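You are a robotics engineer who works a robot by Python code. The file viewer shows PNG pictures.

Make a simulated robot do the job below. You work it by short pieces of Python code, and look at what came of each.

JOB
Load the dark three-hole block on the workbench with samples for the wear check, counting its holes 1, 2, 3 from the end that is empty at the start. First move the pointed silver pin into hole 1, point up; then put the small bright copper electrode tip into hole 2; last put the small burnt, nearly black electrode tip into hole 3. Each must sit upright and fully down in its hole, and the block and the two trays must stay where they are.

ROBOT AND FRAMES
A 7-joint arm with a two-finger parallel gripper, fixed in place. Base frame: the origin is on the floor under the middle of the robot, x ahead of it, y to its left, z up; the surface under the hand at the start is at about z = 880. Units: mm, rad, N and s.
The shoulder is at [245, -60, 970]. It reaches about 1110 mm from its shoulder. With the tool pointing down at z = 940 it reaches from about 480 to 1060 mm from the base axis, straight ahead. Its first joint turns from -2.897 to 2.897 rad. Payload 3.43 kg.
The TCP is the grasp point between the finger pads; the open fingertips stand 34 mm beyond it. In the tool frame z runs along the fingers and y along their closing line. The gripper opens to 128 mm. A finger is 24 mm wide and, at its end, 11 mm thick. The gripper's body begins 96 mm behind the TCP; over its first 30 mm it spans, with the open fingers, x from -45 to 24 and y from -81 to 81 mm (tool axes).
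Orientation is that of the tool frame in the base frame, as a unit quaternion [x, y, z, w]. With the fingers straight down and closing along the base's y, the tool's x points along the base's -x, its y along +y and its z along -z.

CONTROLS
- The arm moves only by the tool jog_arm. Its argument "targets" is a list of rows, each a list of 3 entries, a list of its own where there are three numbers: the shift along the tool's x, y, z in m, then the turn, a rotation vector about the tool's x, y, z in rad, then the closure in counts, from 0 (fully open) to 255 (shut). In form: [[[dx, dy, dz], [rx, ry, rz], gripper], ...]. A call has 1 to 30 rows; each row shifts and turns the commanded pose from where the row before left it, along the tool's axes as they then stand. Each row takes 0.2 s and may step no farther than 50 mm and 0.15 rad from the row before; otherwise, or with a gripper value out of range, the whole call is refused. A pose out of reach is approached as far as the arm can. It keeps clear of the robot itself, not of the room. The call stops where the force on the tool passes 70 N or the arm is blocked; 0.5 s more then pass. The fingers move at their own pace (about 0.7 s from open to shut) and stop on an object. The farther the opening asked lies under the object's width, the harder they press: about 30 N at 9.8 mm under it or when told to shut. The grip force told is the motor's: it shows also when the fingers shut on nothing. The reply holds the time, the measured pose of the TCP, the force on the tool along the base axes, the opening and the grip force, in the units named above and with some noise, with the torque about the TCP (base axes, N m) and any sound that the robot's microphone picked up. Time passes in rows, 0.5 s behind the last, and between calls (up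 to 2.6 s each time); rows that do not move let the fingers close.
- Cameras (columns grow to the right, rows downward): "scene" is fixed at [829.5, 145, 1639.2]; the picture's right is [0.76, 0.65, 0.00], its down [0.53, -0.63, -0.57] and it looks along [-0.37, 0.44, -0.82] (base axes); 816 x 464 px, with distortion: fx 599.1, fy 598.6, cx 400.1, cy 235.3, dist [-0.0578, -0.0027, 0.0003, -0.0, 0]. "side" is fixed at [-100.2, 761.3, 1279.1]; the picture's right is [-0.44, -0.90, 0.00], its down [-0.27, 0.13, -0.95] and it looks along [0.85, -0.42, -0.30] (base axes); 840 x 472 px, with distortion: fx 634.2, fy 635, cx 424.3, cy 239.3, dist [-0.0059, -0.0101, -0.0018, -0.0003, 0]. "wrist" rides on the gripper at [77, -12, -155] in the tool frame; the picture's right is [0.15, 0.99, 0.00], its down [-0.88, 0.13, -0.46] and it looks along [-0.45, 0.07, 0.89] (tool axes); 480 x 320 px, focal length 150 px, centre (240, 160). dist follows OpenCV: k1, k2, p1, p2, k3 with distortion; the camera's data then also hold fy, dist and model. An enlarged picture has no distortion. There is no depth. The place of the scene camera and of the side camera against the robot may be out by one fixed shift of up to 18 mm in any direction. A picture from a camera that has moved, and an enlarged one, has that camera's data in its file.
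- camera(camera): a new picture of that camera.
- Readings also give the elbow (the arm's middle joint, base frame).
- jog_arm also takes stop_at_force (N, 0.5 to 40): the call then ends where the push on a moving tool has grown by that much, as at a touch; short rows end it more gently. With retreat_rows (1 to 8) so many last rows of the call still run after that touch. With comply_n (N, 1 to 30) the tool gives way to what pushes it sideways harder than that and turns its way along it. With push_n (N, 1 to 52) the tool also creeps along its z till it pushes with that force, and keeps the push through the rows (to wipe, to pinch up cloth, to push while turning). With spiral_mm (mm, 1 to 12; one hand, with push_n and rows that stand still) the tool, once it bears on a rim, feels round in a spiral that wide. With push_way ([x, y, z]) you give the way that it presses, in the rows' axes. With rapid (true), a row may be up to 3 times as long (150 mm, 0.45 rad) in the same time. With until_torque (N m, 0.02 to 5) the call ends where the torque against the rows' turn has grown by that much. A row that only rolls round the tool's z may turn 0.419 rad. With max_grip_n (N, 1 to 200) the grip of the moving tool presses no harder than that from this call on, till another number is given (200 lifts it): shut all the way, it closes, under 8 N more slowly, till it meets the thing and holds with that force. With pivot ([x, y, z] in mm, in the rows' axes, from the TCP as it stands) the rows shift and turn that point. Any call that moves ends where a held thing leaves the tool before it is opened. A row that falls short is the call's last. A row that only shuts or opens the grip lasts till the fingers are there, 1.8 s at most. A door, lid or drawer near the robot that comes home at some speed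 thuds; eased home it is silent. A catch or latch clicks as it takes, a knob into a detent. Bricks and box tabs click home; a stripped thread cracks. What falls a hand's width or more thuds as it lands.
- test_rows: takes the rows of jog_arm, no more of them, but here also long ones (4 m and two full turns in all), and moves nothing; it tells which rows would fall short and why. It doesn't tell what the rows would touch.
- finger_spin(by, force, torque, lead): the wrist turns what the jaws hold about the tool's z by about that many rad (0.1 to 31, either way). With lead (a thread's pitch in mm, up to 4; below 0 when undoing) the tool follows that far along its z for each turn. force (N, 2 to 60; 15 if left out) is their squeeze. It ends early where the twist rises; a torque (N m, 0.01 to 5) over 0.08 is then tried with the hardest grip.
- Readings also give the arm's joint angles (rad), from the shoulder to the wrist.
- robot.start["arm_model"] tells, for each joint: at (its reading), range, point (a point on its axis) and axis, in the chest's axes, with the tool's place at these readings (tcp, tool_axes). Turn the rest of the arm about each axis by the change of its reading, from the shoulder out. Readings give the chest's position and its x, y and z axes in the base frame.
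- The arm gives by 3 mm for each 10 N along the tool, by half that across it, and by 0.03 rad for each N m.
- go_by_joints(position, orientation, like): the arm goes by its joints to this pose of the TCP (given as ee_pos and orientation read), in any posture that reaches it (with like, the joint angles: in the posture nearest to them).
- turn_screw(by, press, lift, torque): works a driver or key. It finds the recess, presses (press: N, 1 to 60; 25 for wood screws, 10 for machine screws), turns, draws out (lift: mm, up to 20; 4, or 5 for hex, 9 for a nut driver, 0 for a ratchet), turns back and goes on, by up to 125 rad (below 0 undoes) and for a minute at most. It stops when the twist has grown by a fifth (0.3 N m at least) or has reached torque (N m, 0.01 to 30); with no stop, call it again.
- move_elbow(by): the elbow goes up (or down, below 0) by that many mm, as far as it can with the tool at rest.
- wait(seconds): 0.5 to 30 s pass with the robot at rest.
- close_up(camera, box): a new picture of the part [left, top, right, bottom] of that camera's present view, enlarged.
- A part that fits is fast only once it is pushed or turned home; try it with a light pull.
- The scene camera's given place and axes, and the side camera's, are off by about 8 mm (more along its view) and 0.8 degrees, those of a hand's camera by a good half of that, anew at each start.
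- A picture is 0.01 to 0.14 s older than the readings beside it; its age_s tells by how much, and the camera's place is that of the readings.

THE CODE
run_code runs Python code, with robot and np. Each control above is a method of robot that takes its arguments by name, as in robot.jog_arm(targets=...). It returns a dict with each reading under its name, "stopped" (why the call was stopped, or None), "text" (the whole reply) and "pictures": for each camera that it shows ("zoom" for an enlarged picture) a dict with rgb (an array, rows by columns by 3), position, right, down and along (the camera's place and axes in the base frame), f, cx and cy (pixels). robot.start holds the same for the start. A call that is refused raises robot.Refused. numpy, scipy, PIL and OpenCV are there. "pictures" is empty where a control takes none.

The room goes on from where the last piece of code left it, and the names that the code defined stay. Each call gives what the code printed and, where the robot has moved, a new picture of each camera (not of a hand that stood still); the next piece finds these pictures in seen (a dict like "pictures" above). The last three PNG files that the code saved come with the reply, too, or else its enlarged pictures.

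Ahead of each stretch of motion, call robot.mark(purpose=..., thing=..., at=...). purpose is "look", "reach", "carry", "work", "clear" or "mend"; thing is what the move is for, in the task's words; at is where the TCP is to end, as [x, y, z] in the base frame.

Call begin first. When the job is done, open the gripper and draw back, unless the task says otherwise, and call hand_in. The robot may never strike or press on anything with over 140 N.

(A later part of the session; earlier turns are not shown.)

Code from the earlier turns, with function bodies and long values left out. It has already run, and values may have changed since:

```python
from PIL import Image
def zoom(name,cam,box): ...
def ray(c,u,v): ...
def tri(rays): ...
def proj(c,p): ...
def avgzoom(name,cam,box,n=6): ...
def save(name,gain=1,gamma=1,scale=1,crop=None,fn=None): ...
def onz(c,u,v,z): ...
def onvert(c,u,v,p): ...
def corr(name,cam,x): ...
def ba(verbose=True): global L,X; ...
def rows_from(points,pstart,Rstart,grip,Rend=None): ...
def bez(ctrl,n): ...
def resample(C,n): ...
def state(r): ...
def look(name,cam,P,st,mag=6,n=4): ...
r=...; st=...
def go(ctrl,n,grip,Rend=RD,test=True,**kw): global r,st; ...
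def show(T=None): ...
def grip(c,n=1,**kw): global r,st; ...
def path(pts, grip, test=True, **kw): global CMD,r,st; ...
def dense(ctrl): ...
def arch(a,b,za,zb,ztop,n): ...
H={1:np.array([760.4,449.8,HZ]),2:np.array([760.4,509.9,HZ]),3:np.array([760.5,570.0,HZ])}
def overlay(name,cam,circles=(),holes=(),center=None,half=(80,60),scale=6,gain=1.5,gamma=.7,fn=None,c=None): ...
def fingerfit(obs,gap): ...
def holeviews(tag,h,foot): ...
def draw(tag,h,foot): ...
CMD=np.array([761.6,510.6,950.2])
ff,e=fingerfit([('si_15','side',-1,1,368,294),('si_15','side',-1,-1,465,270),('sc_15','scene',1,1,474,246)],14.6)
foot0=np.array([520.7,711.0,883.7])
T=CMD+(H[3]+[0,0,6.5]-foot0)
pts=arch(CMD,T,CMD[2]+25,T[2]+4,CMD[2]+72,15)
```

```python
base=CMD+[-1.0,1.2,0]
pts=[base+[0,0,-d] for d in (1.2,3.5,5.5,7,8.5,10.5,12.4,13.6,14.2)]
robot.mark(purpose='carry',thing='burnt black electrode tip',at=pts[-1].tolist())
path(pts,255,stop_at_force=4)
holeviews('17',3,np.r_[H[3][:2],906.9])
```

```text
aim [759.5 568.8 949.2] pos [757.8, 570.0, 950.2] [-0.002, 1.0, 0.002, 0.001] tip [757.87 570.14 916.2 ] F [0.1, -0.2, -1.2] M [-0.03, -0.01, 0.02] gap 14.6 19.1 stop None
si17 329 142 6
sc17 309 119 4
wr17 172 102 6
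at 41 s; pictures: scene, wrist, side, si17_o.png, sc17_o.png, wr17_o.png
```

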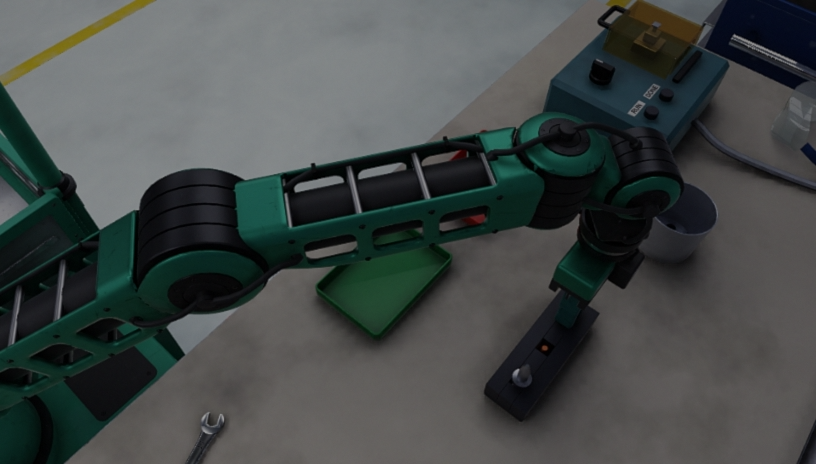

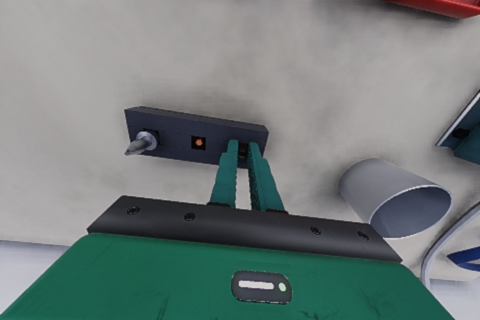

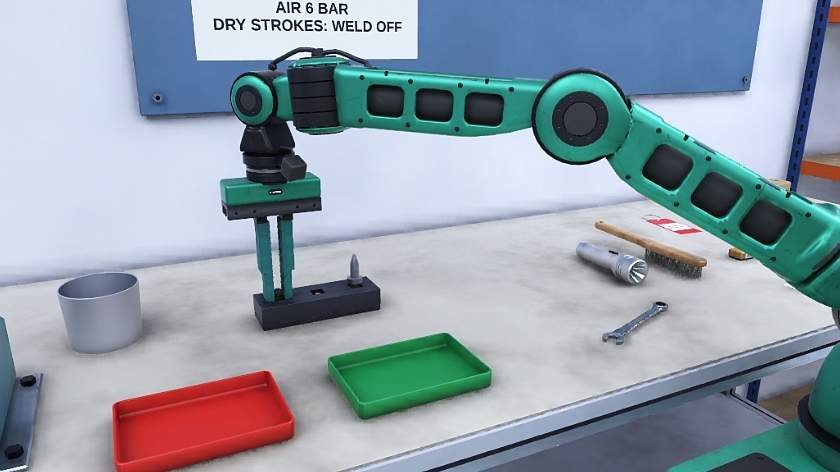

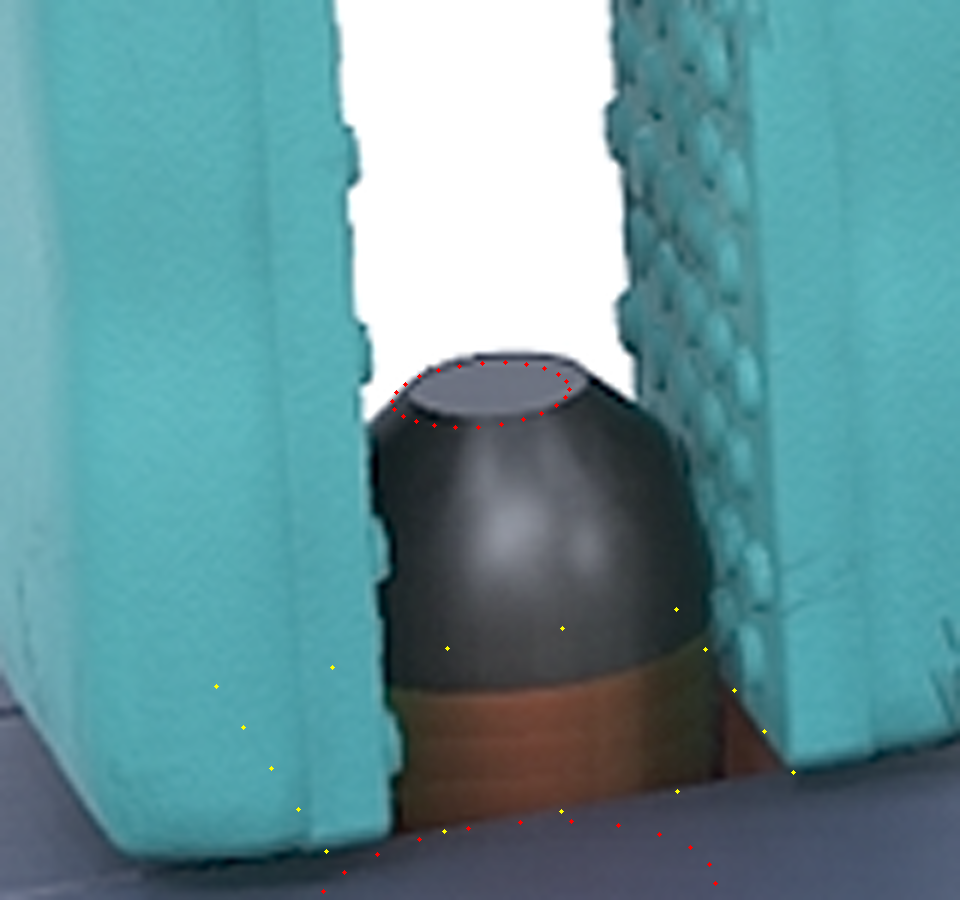

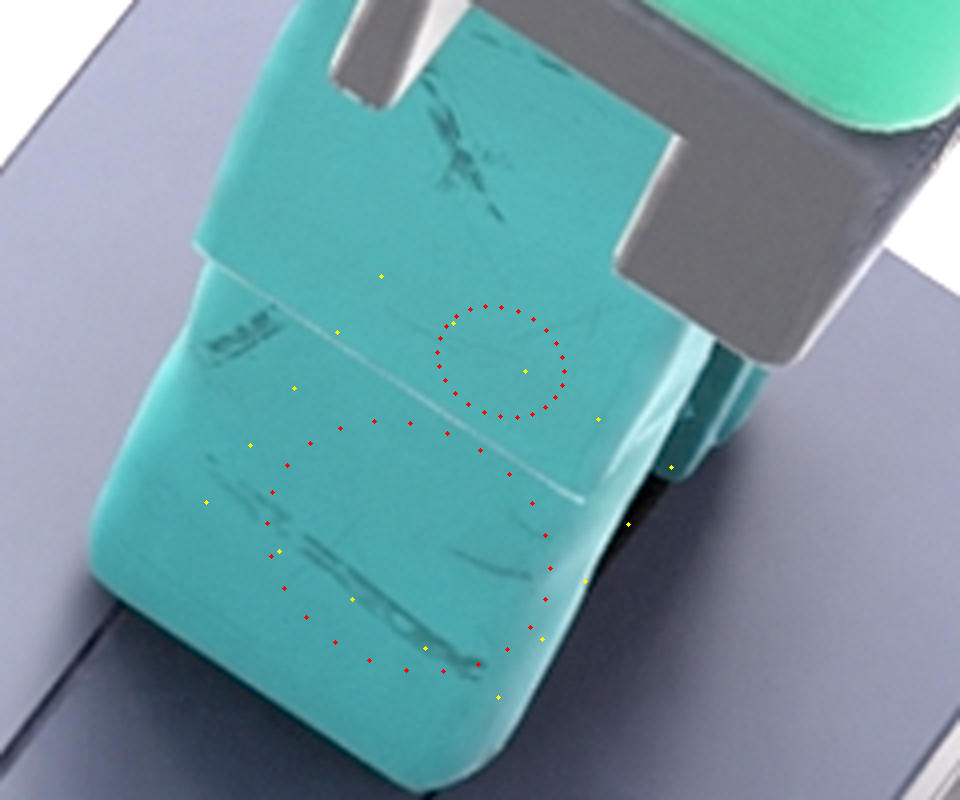

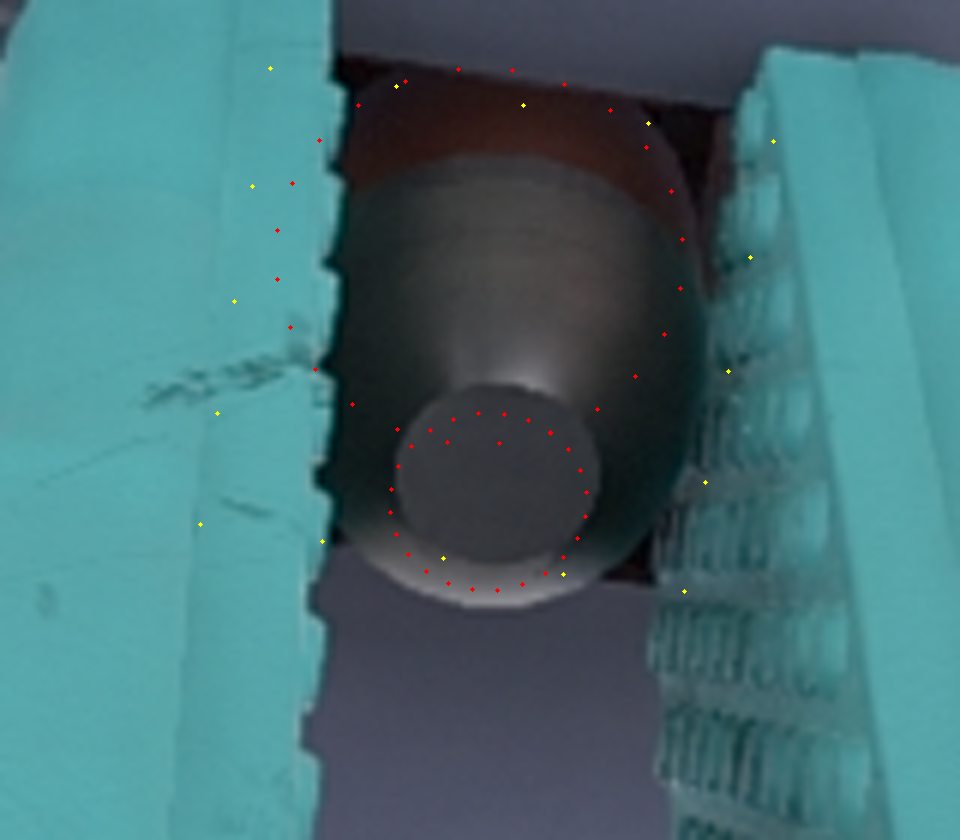

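```python
robot.mark(purpose='clear',thing='burnt black electrode tip',at=st[0].tolist())
grip(195)
look('si18','side',H[3]+[0,0,10],st);look('wr18','wrist',H[3],st,6)
cir=[(np.r_[H[3][:2],911.8],3.5)]
overlay('si18','side',cir,[H[3]],H[3],gain=1.3);overlay('wr18','wrist',[],[],H[3],gain=2)
```

```text
aim None pos [758.9, 569.6, 949.0] [-0.002, 1.0, 0.004, 0.003] tip [759.1  569.87 915.  ] F [0.3, 0.3, 0.0] M [0.01, -0.03, 0.02] gap 29.7 0.0 stop None
   mean force: [-0.01, -0.24, -0.3]
si18 333 203 6
wr18 173 114 6
at 42 s; pictures: scene, wrist, side, si18_o.png, wr18_o.png
```

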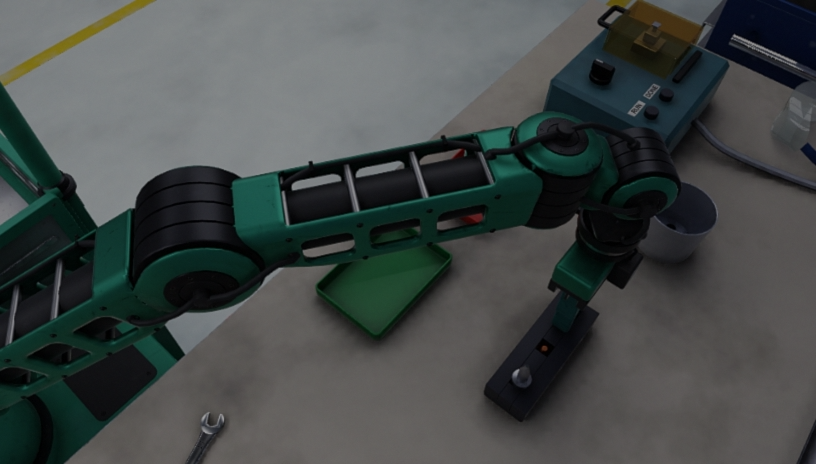

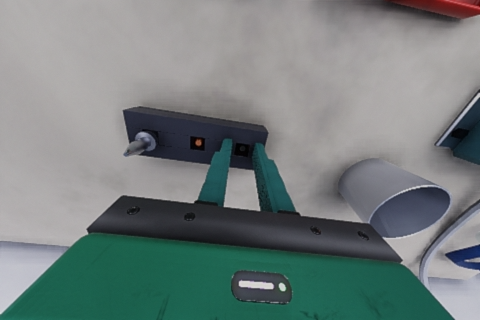

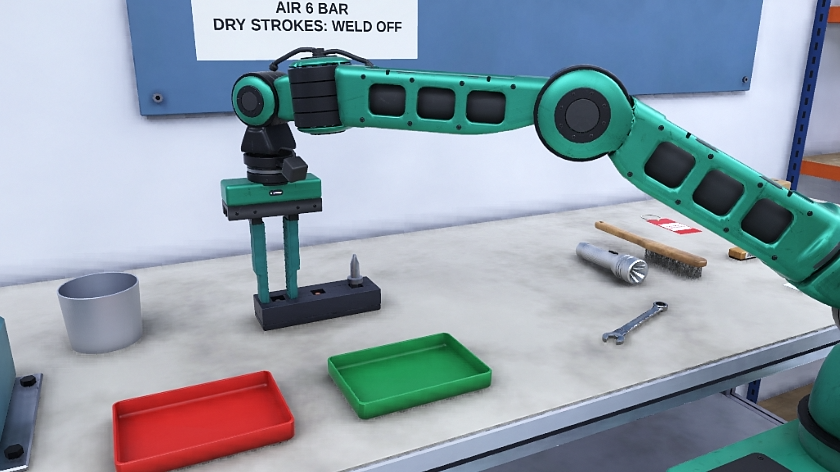

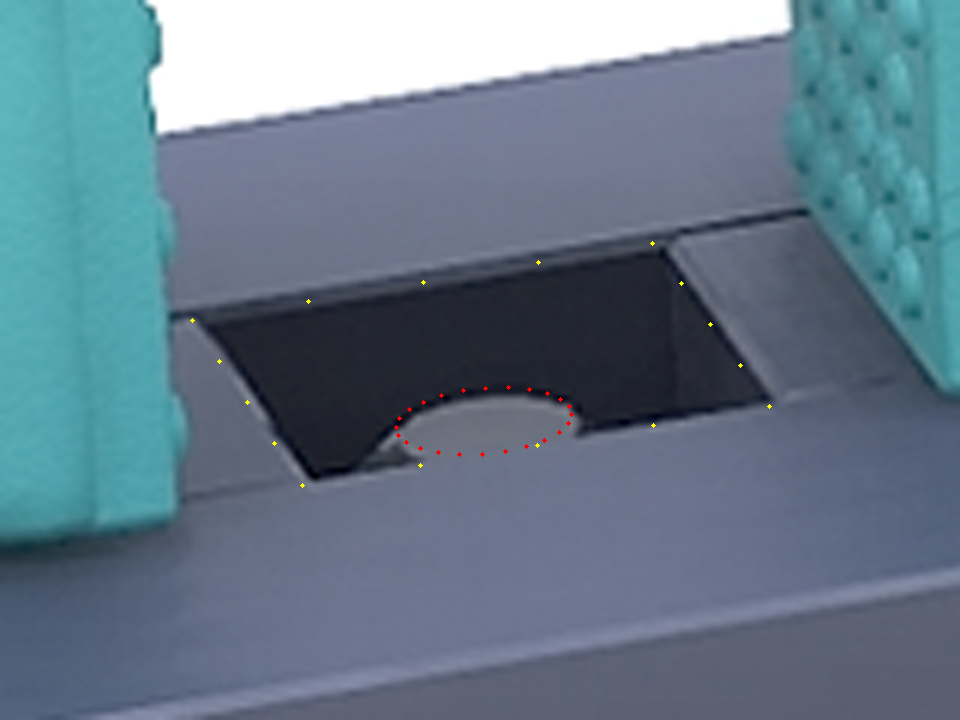

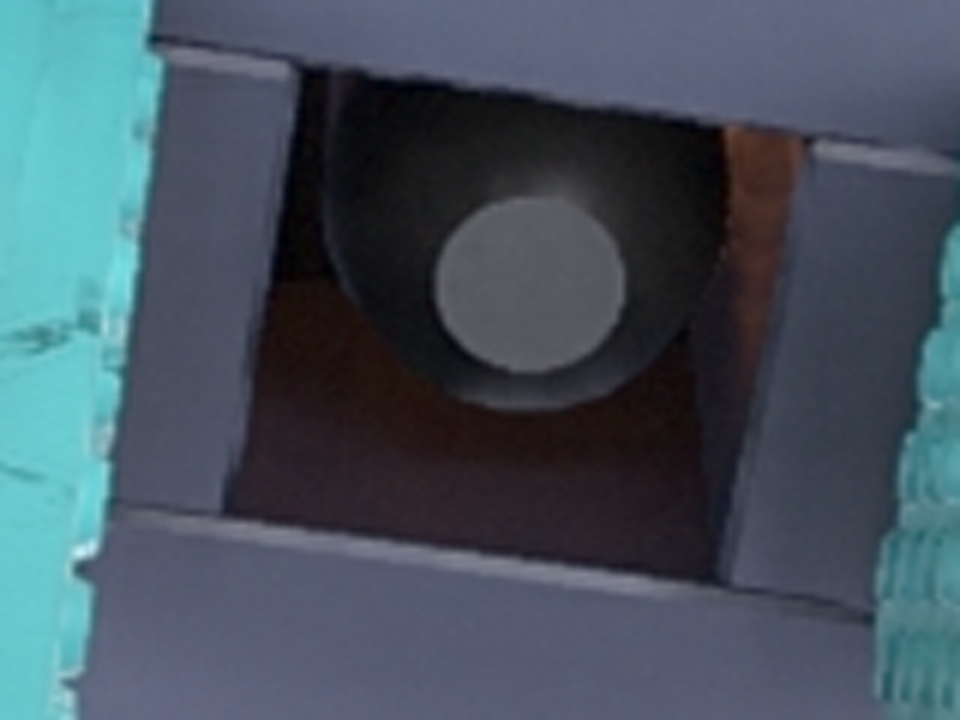

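```python
T=np.array([650,545,1085.])
pts=bez([CMD,CMD+[0,0,70],CMD+[-40,-8,110],T],9)
g=[195 if p[2]<1010 else 0 for p in pts]
robot.mark(purpose='clear',thing='three-hole block',at=T.tolist())
path(pts,g)
look('scE','scene',[760,510,920],st,4);save('scE',1.6,.7)
look('siE','side',[760,510,925],st,5);save('siE',1.1,.8)
a=robot.start['pictures']['scene']['rgb'].astype(float);b=robot.camera(camera='scene')['pictures']['scene']['rgb'].astype(float)
Image.fromarray(np.clip(np.abs(a-b)*4,0,255).astype(np.uint8)).save('diff.png')
```

```text
aim [ 650.  545. 1085.] pos [647.2, 546.9, 1083.9] [0.0, 1.0, 0.002, 0.002] tip [ 647.34  547.04 1049.9 ] F [0.3, -0.3, -0.2] M [0.0, 0.01, 0.03] gap 127.8 0.1 stop None
at 44 s; pictures: scene, wrist, side, scE.png, siE.png, diff.png
```

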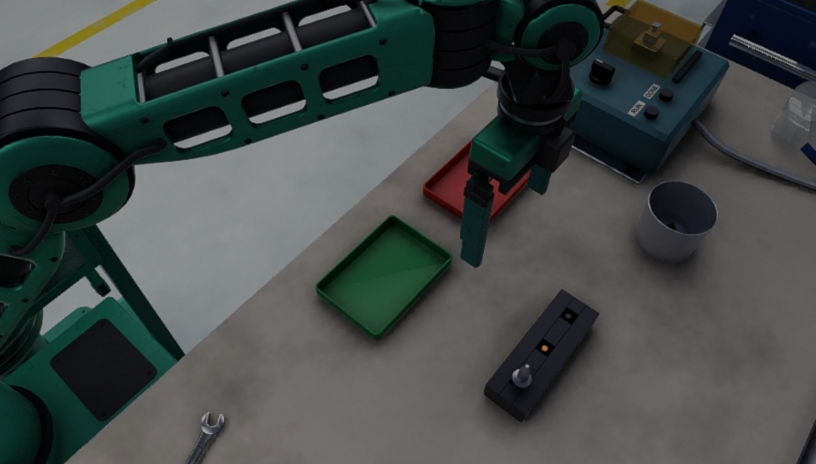

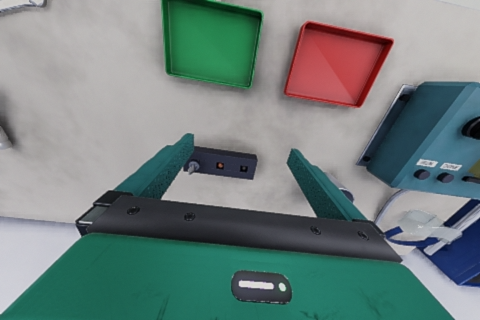

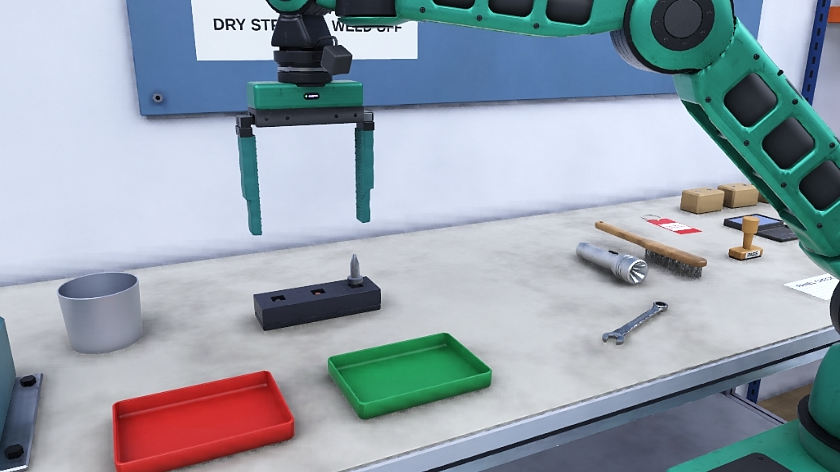

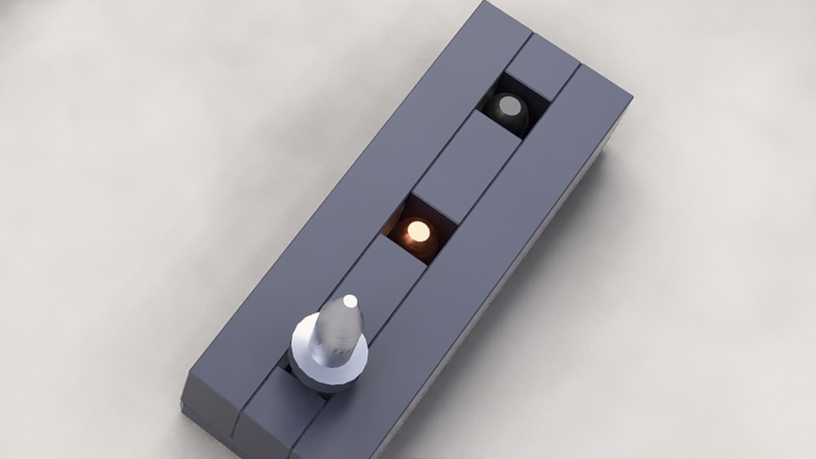

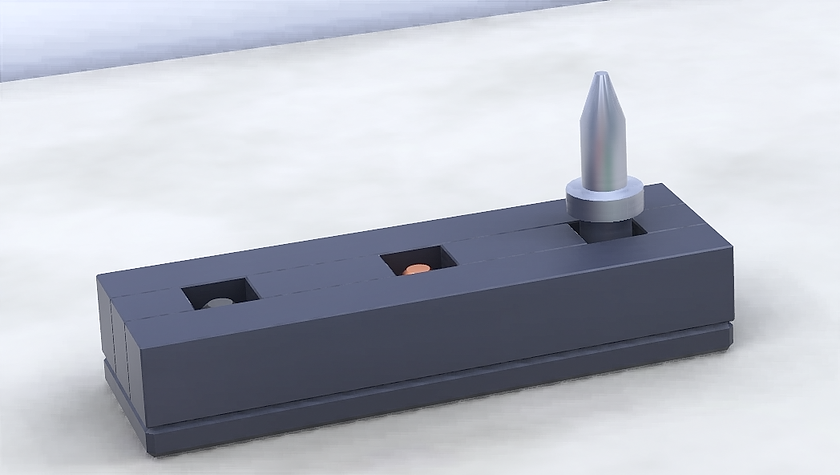

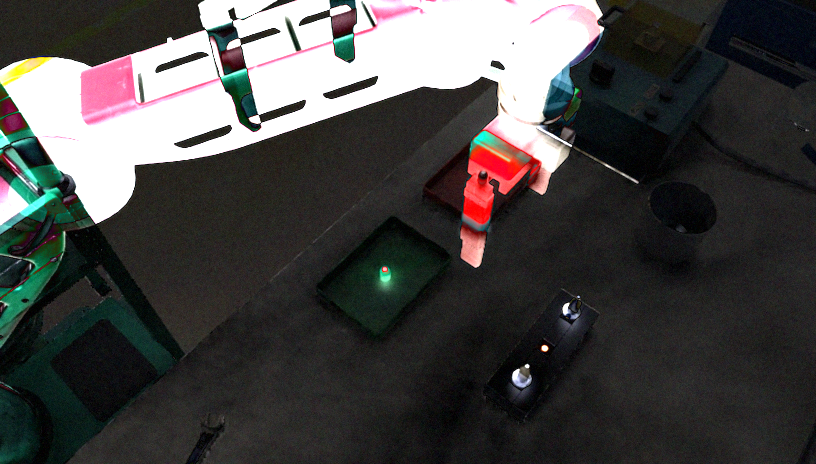

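```python
cs=corr('scE','scene',X);ci=corr('siE','side',X)
for k,a,b in(('pin_top',(350,301),(601,73)),('cu',(418.5,231.5),(417,269)),('bk',(510.5,106),(220,302.5)),('b_px_py',(634,97),(96,275)),('b_mx_my',(189,371),(733,246))):
    print(k,*tri([ray(cs,*a),ray(ci,*b)]),L.get(k))
```

```text
pin_top [761.72 449.18 964.85] [0.16, 0.16] [760.47 570.   964.91]
cu [760.48 509.99 911.57] [0.24, 0.24] None
bk [759.59 570.11 912.  ] [0.08, 0.08] None
b_px_py [790.56 599.39 914.29] [0.21, 0.21] [790.26 599.63 914.48]
b_mx_my [730.45 419.62 914.39] [0.02, 0.02] [730.61 420.24 914.43]
at 44 s; pictures: none, as the robot has not moved
```

Request:
hand_in()

```text
Handed in.
```

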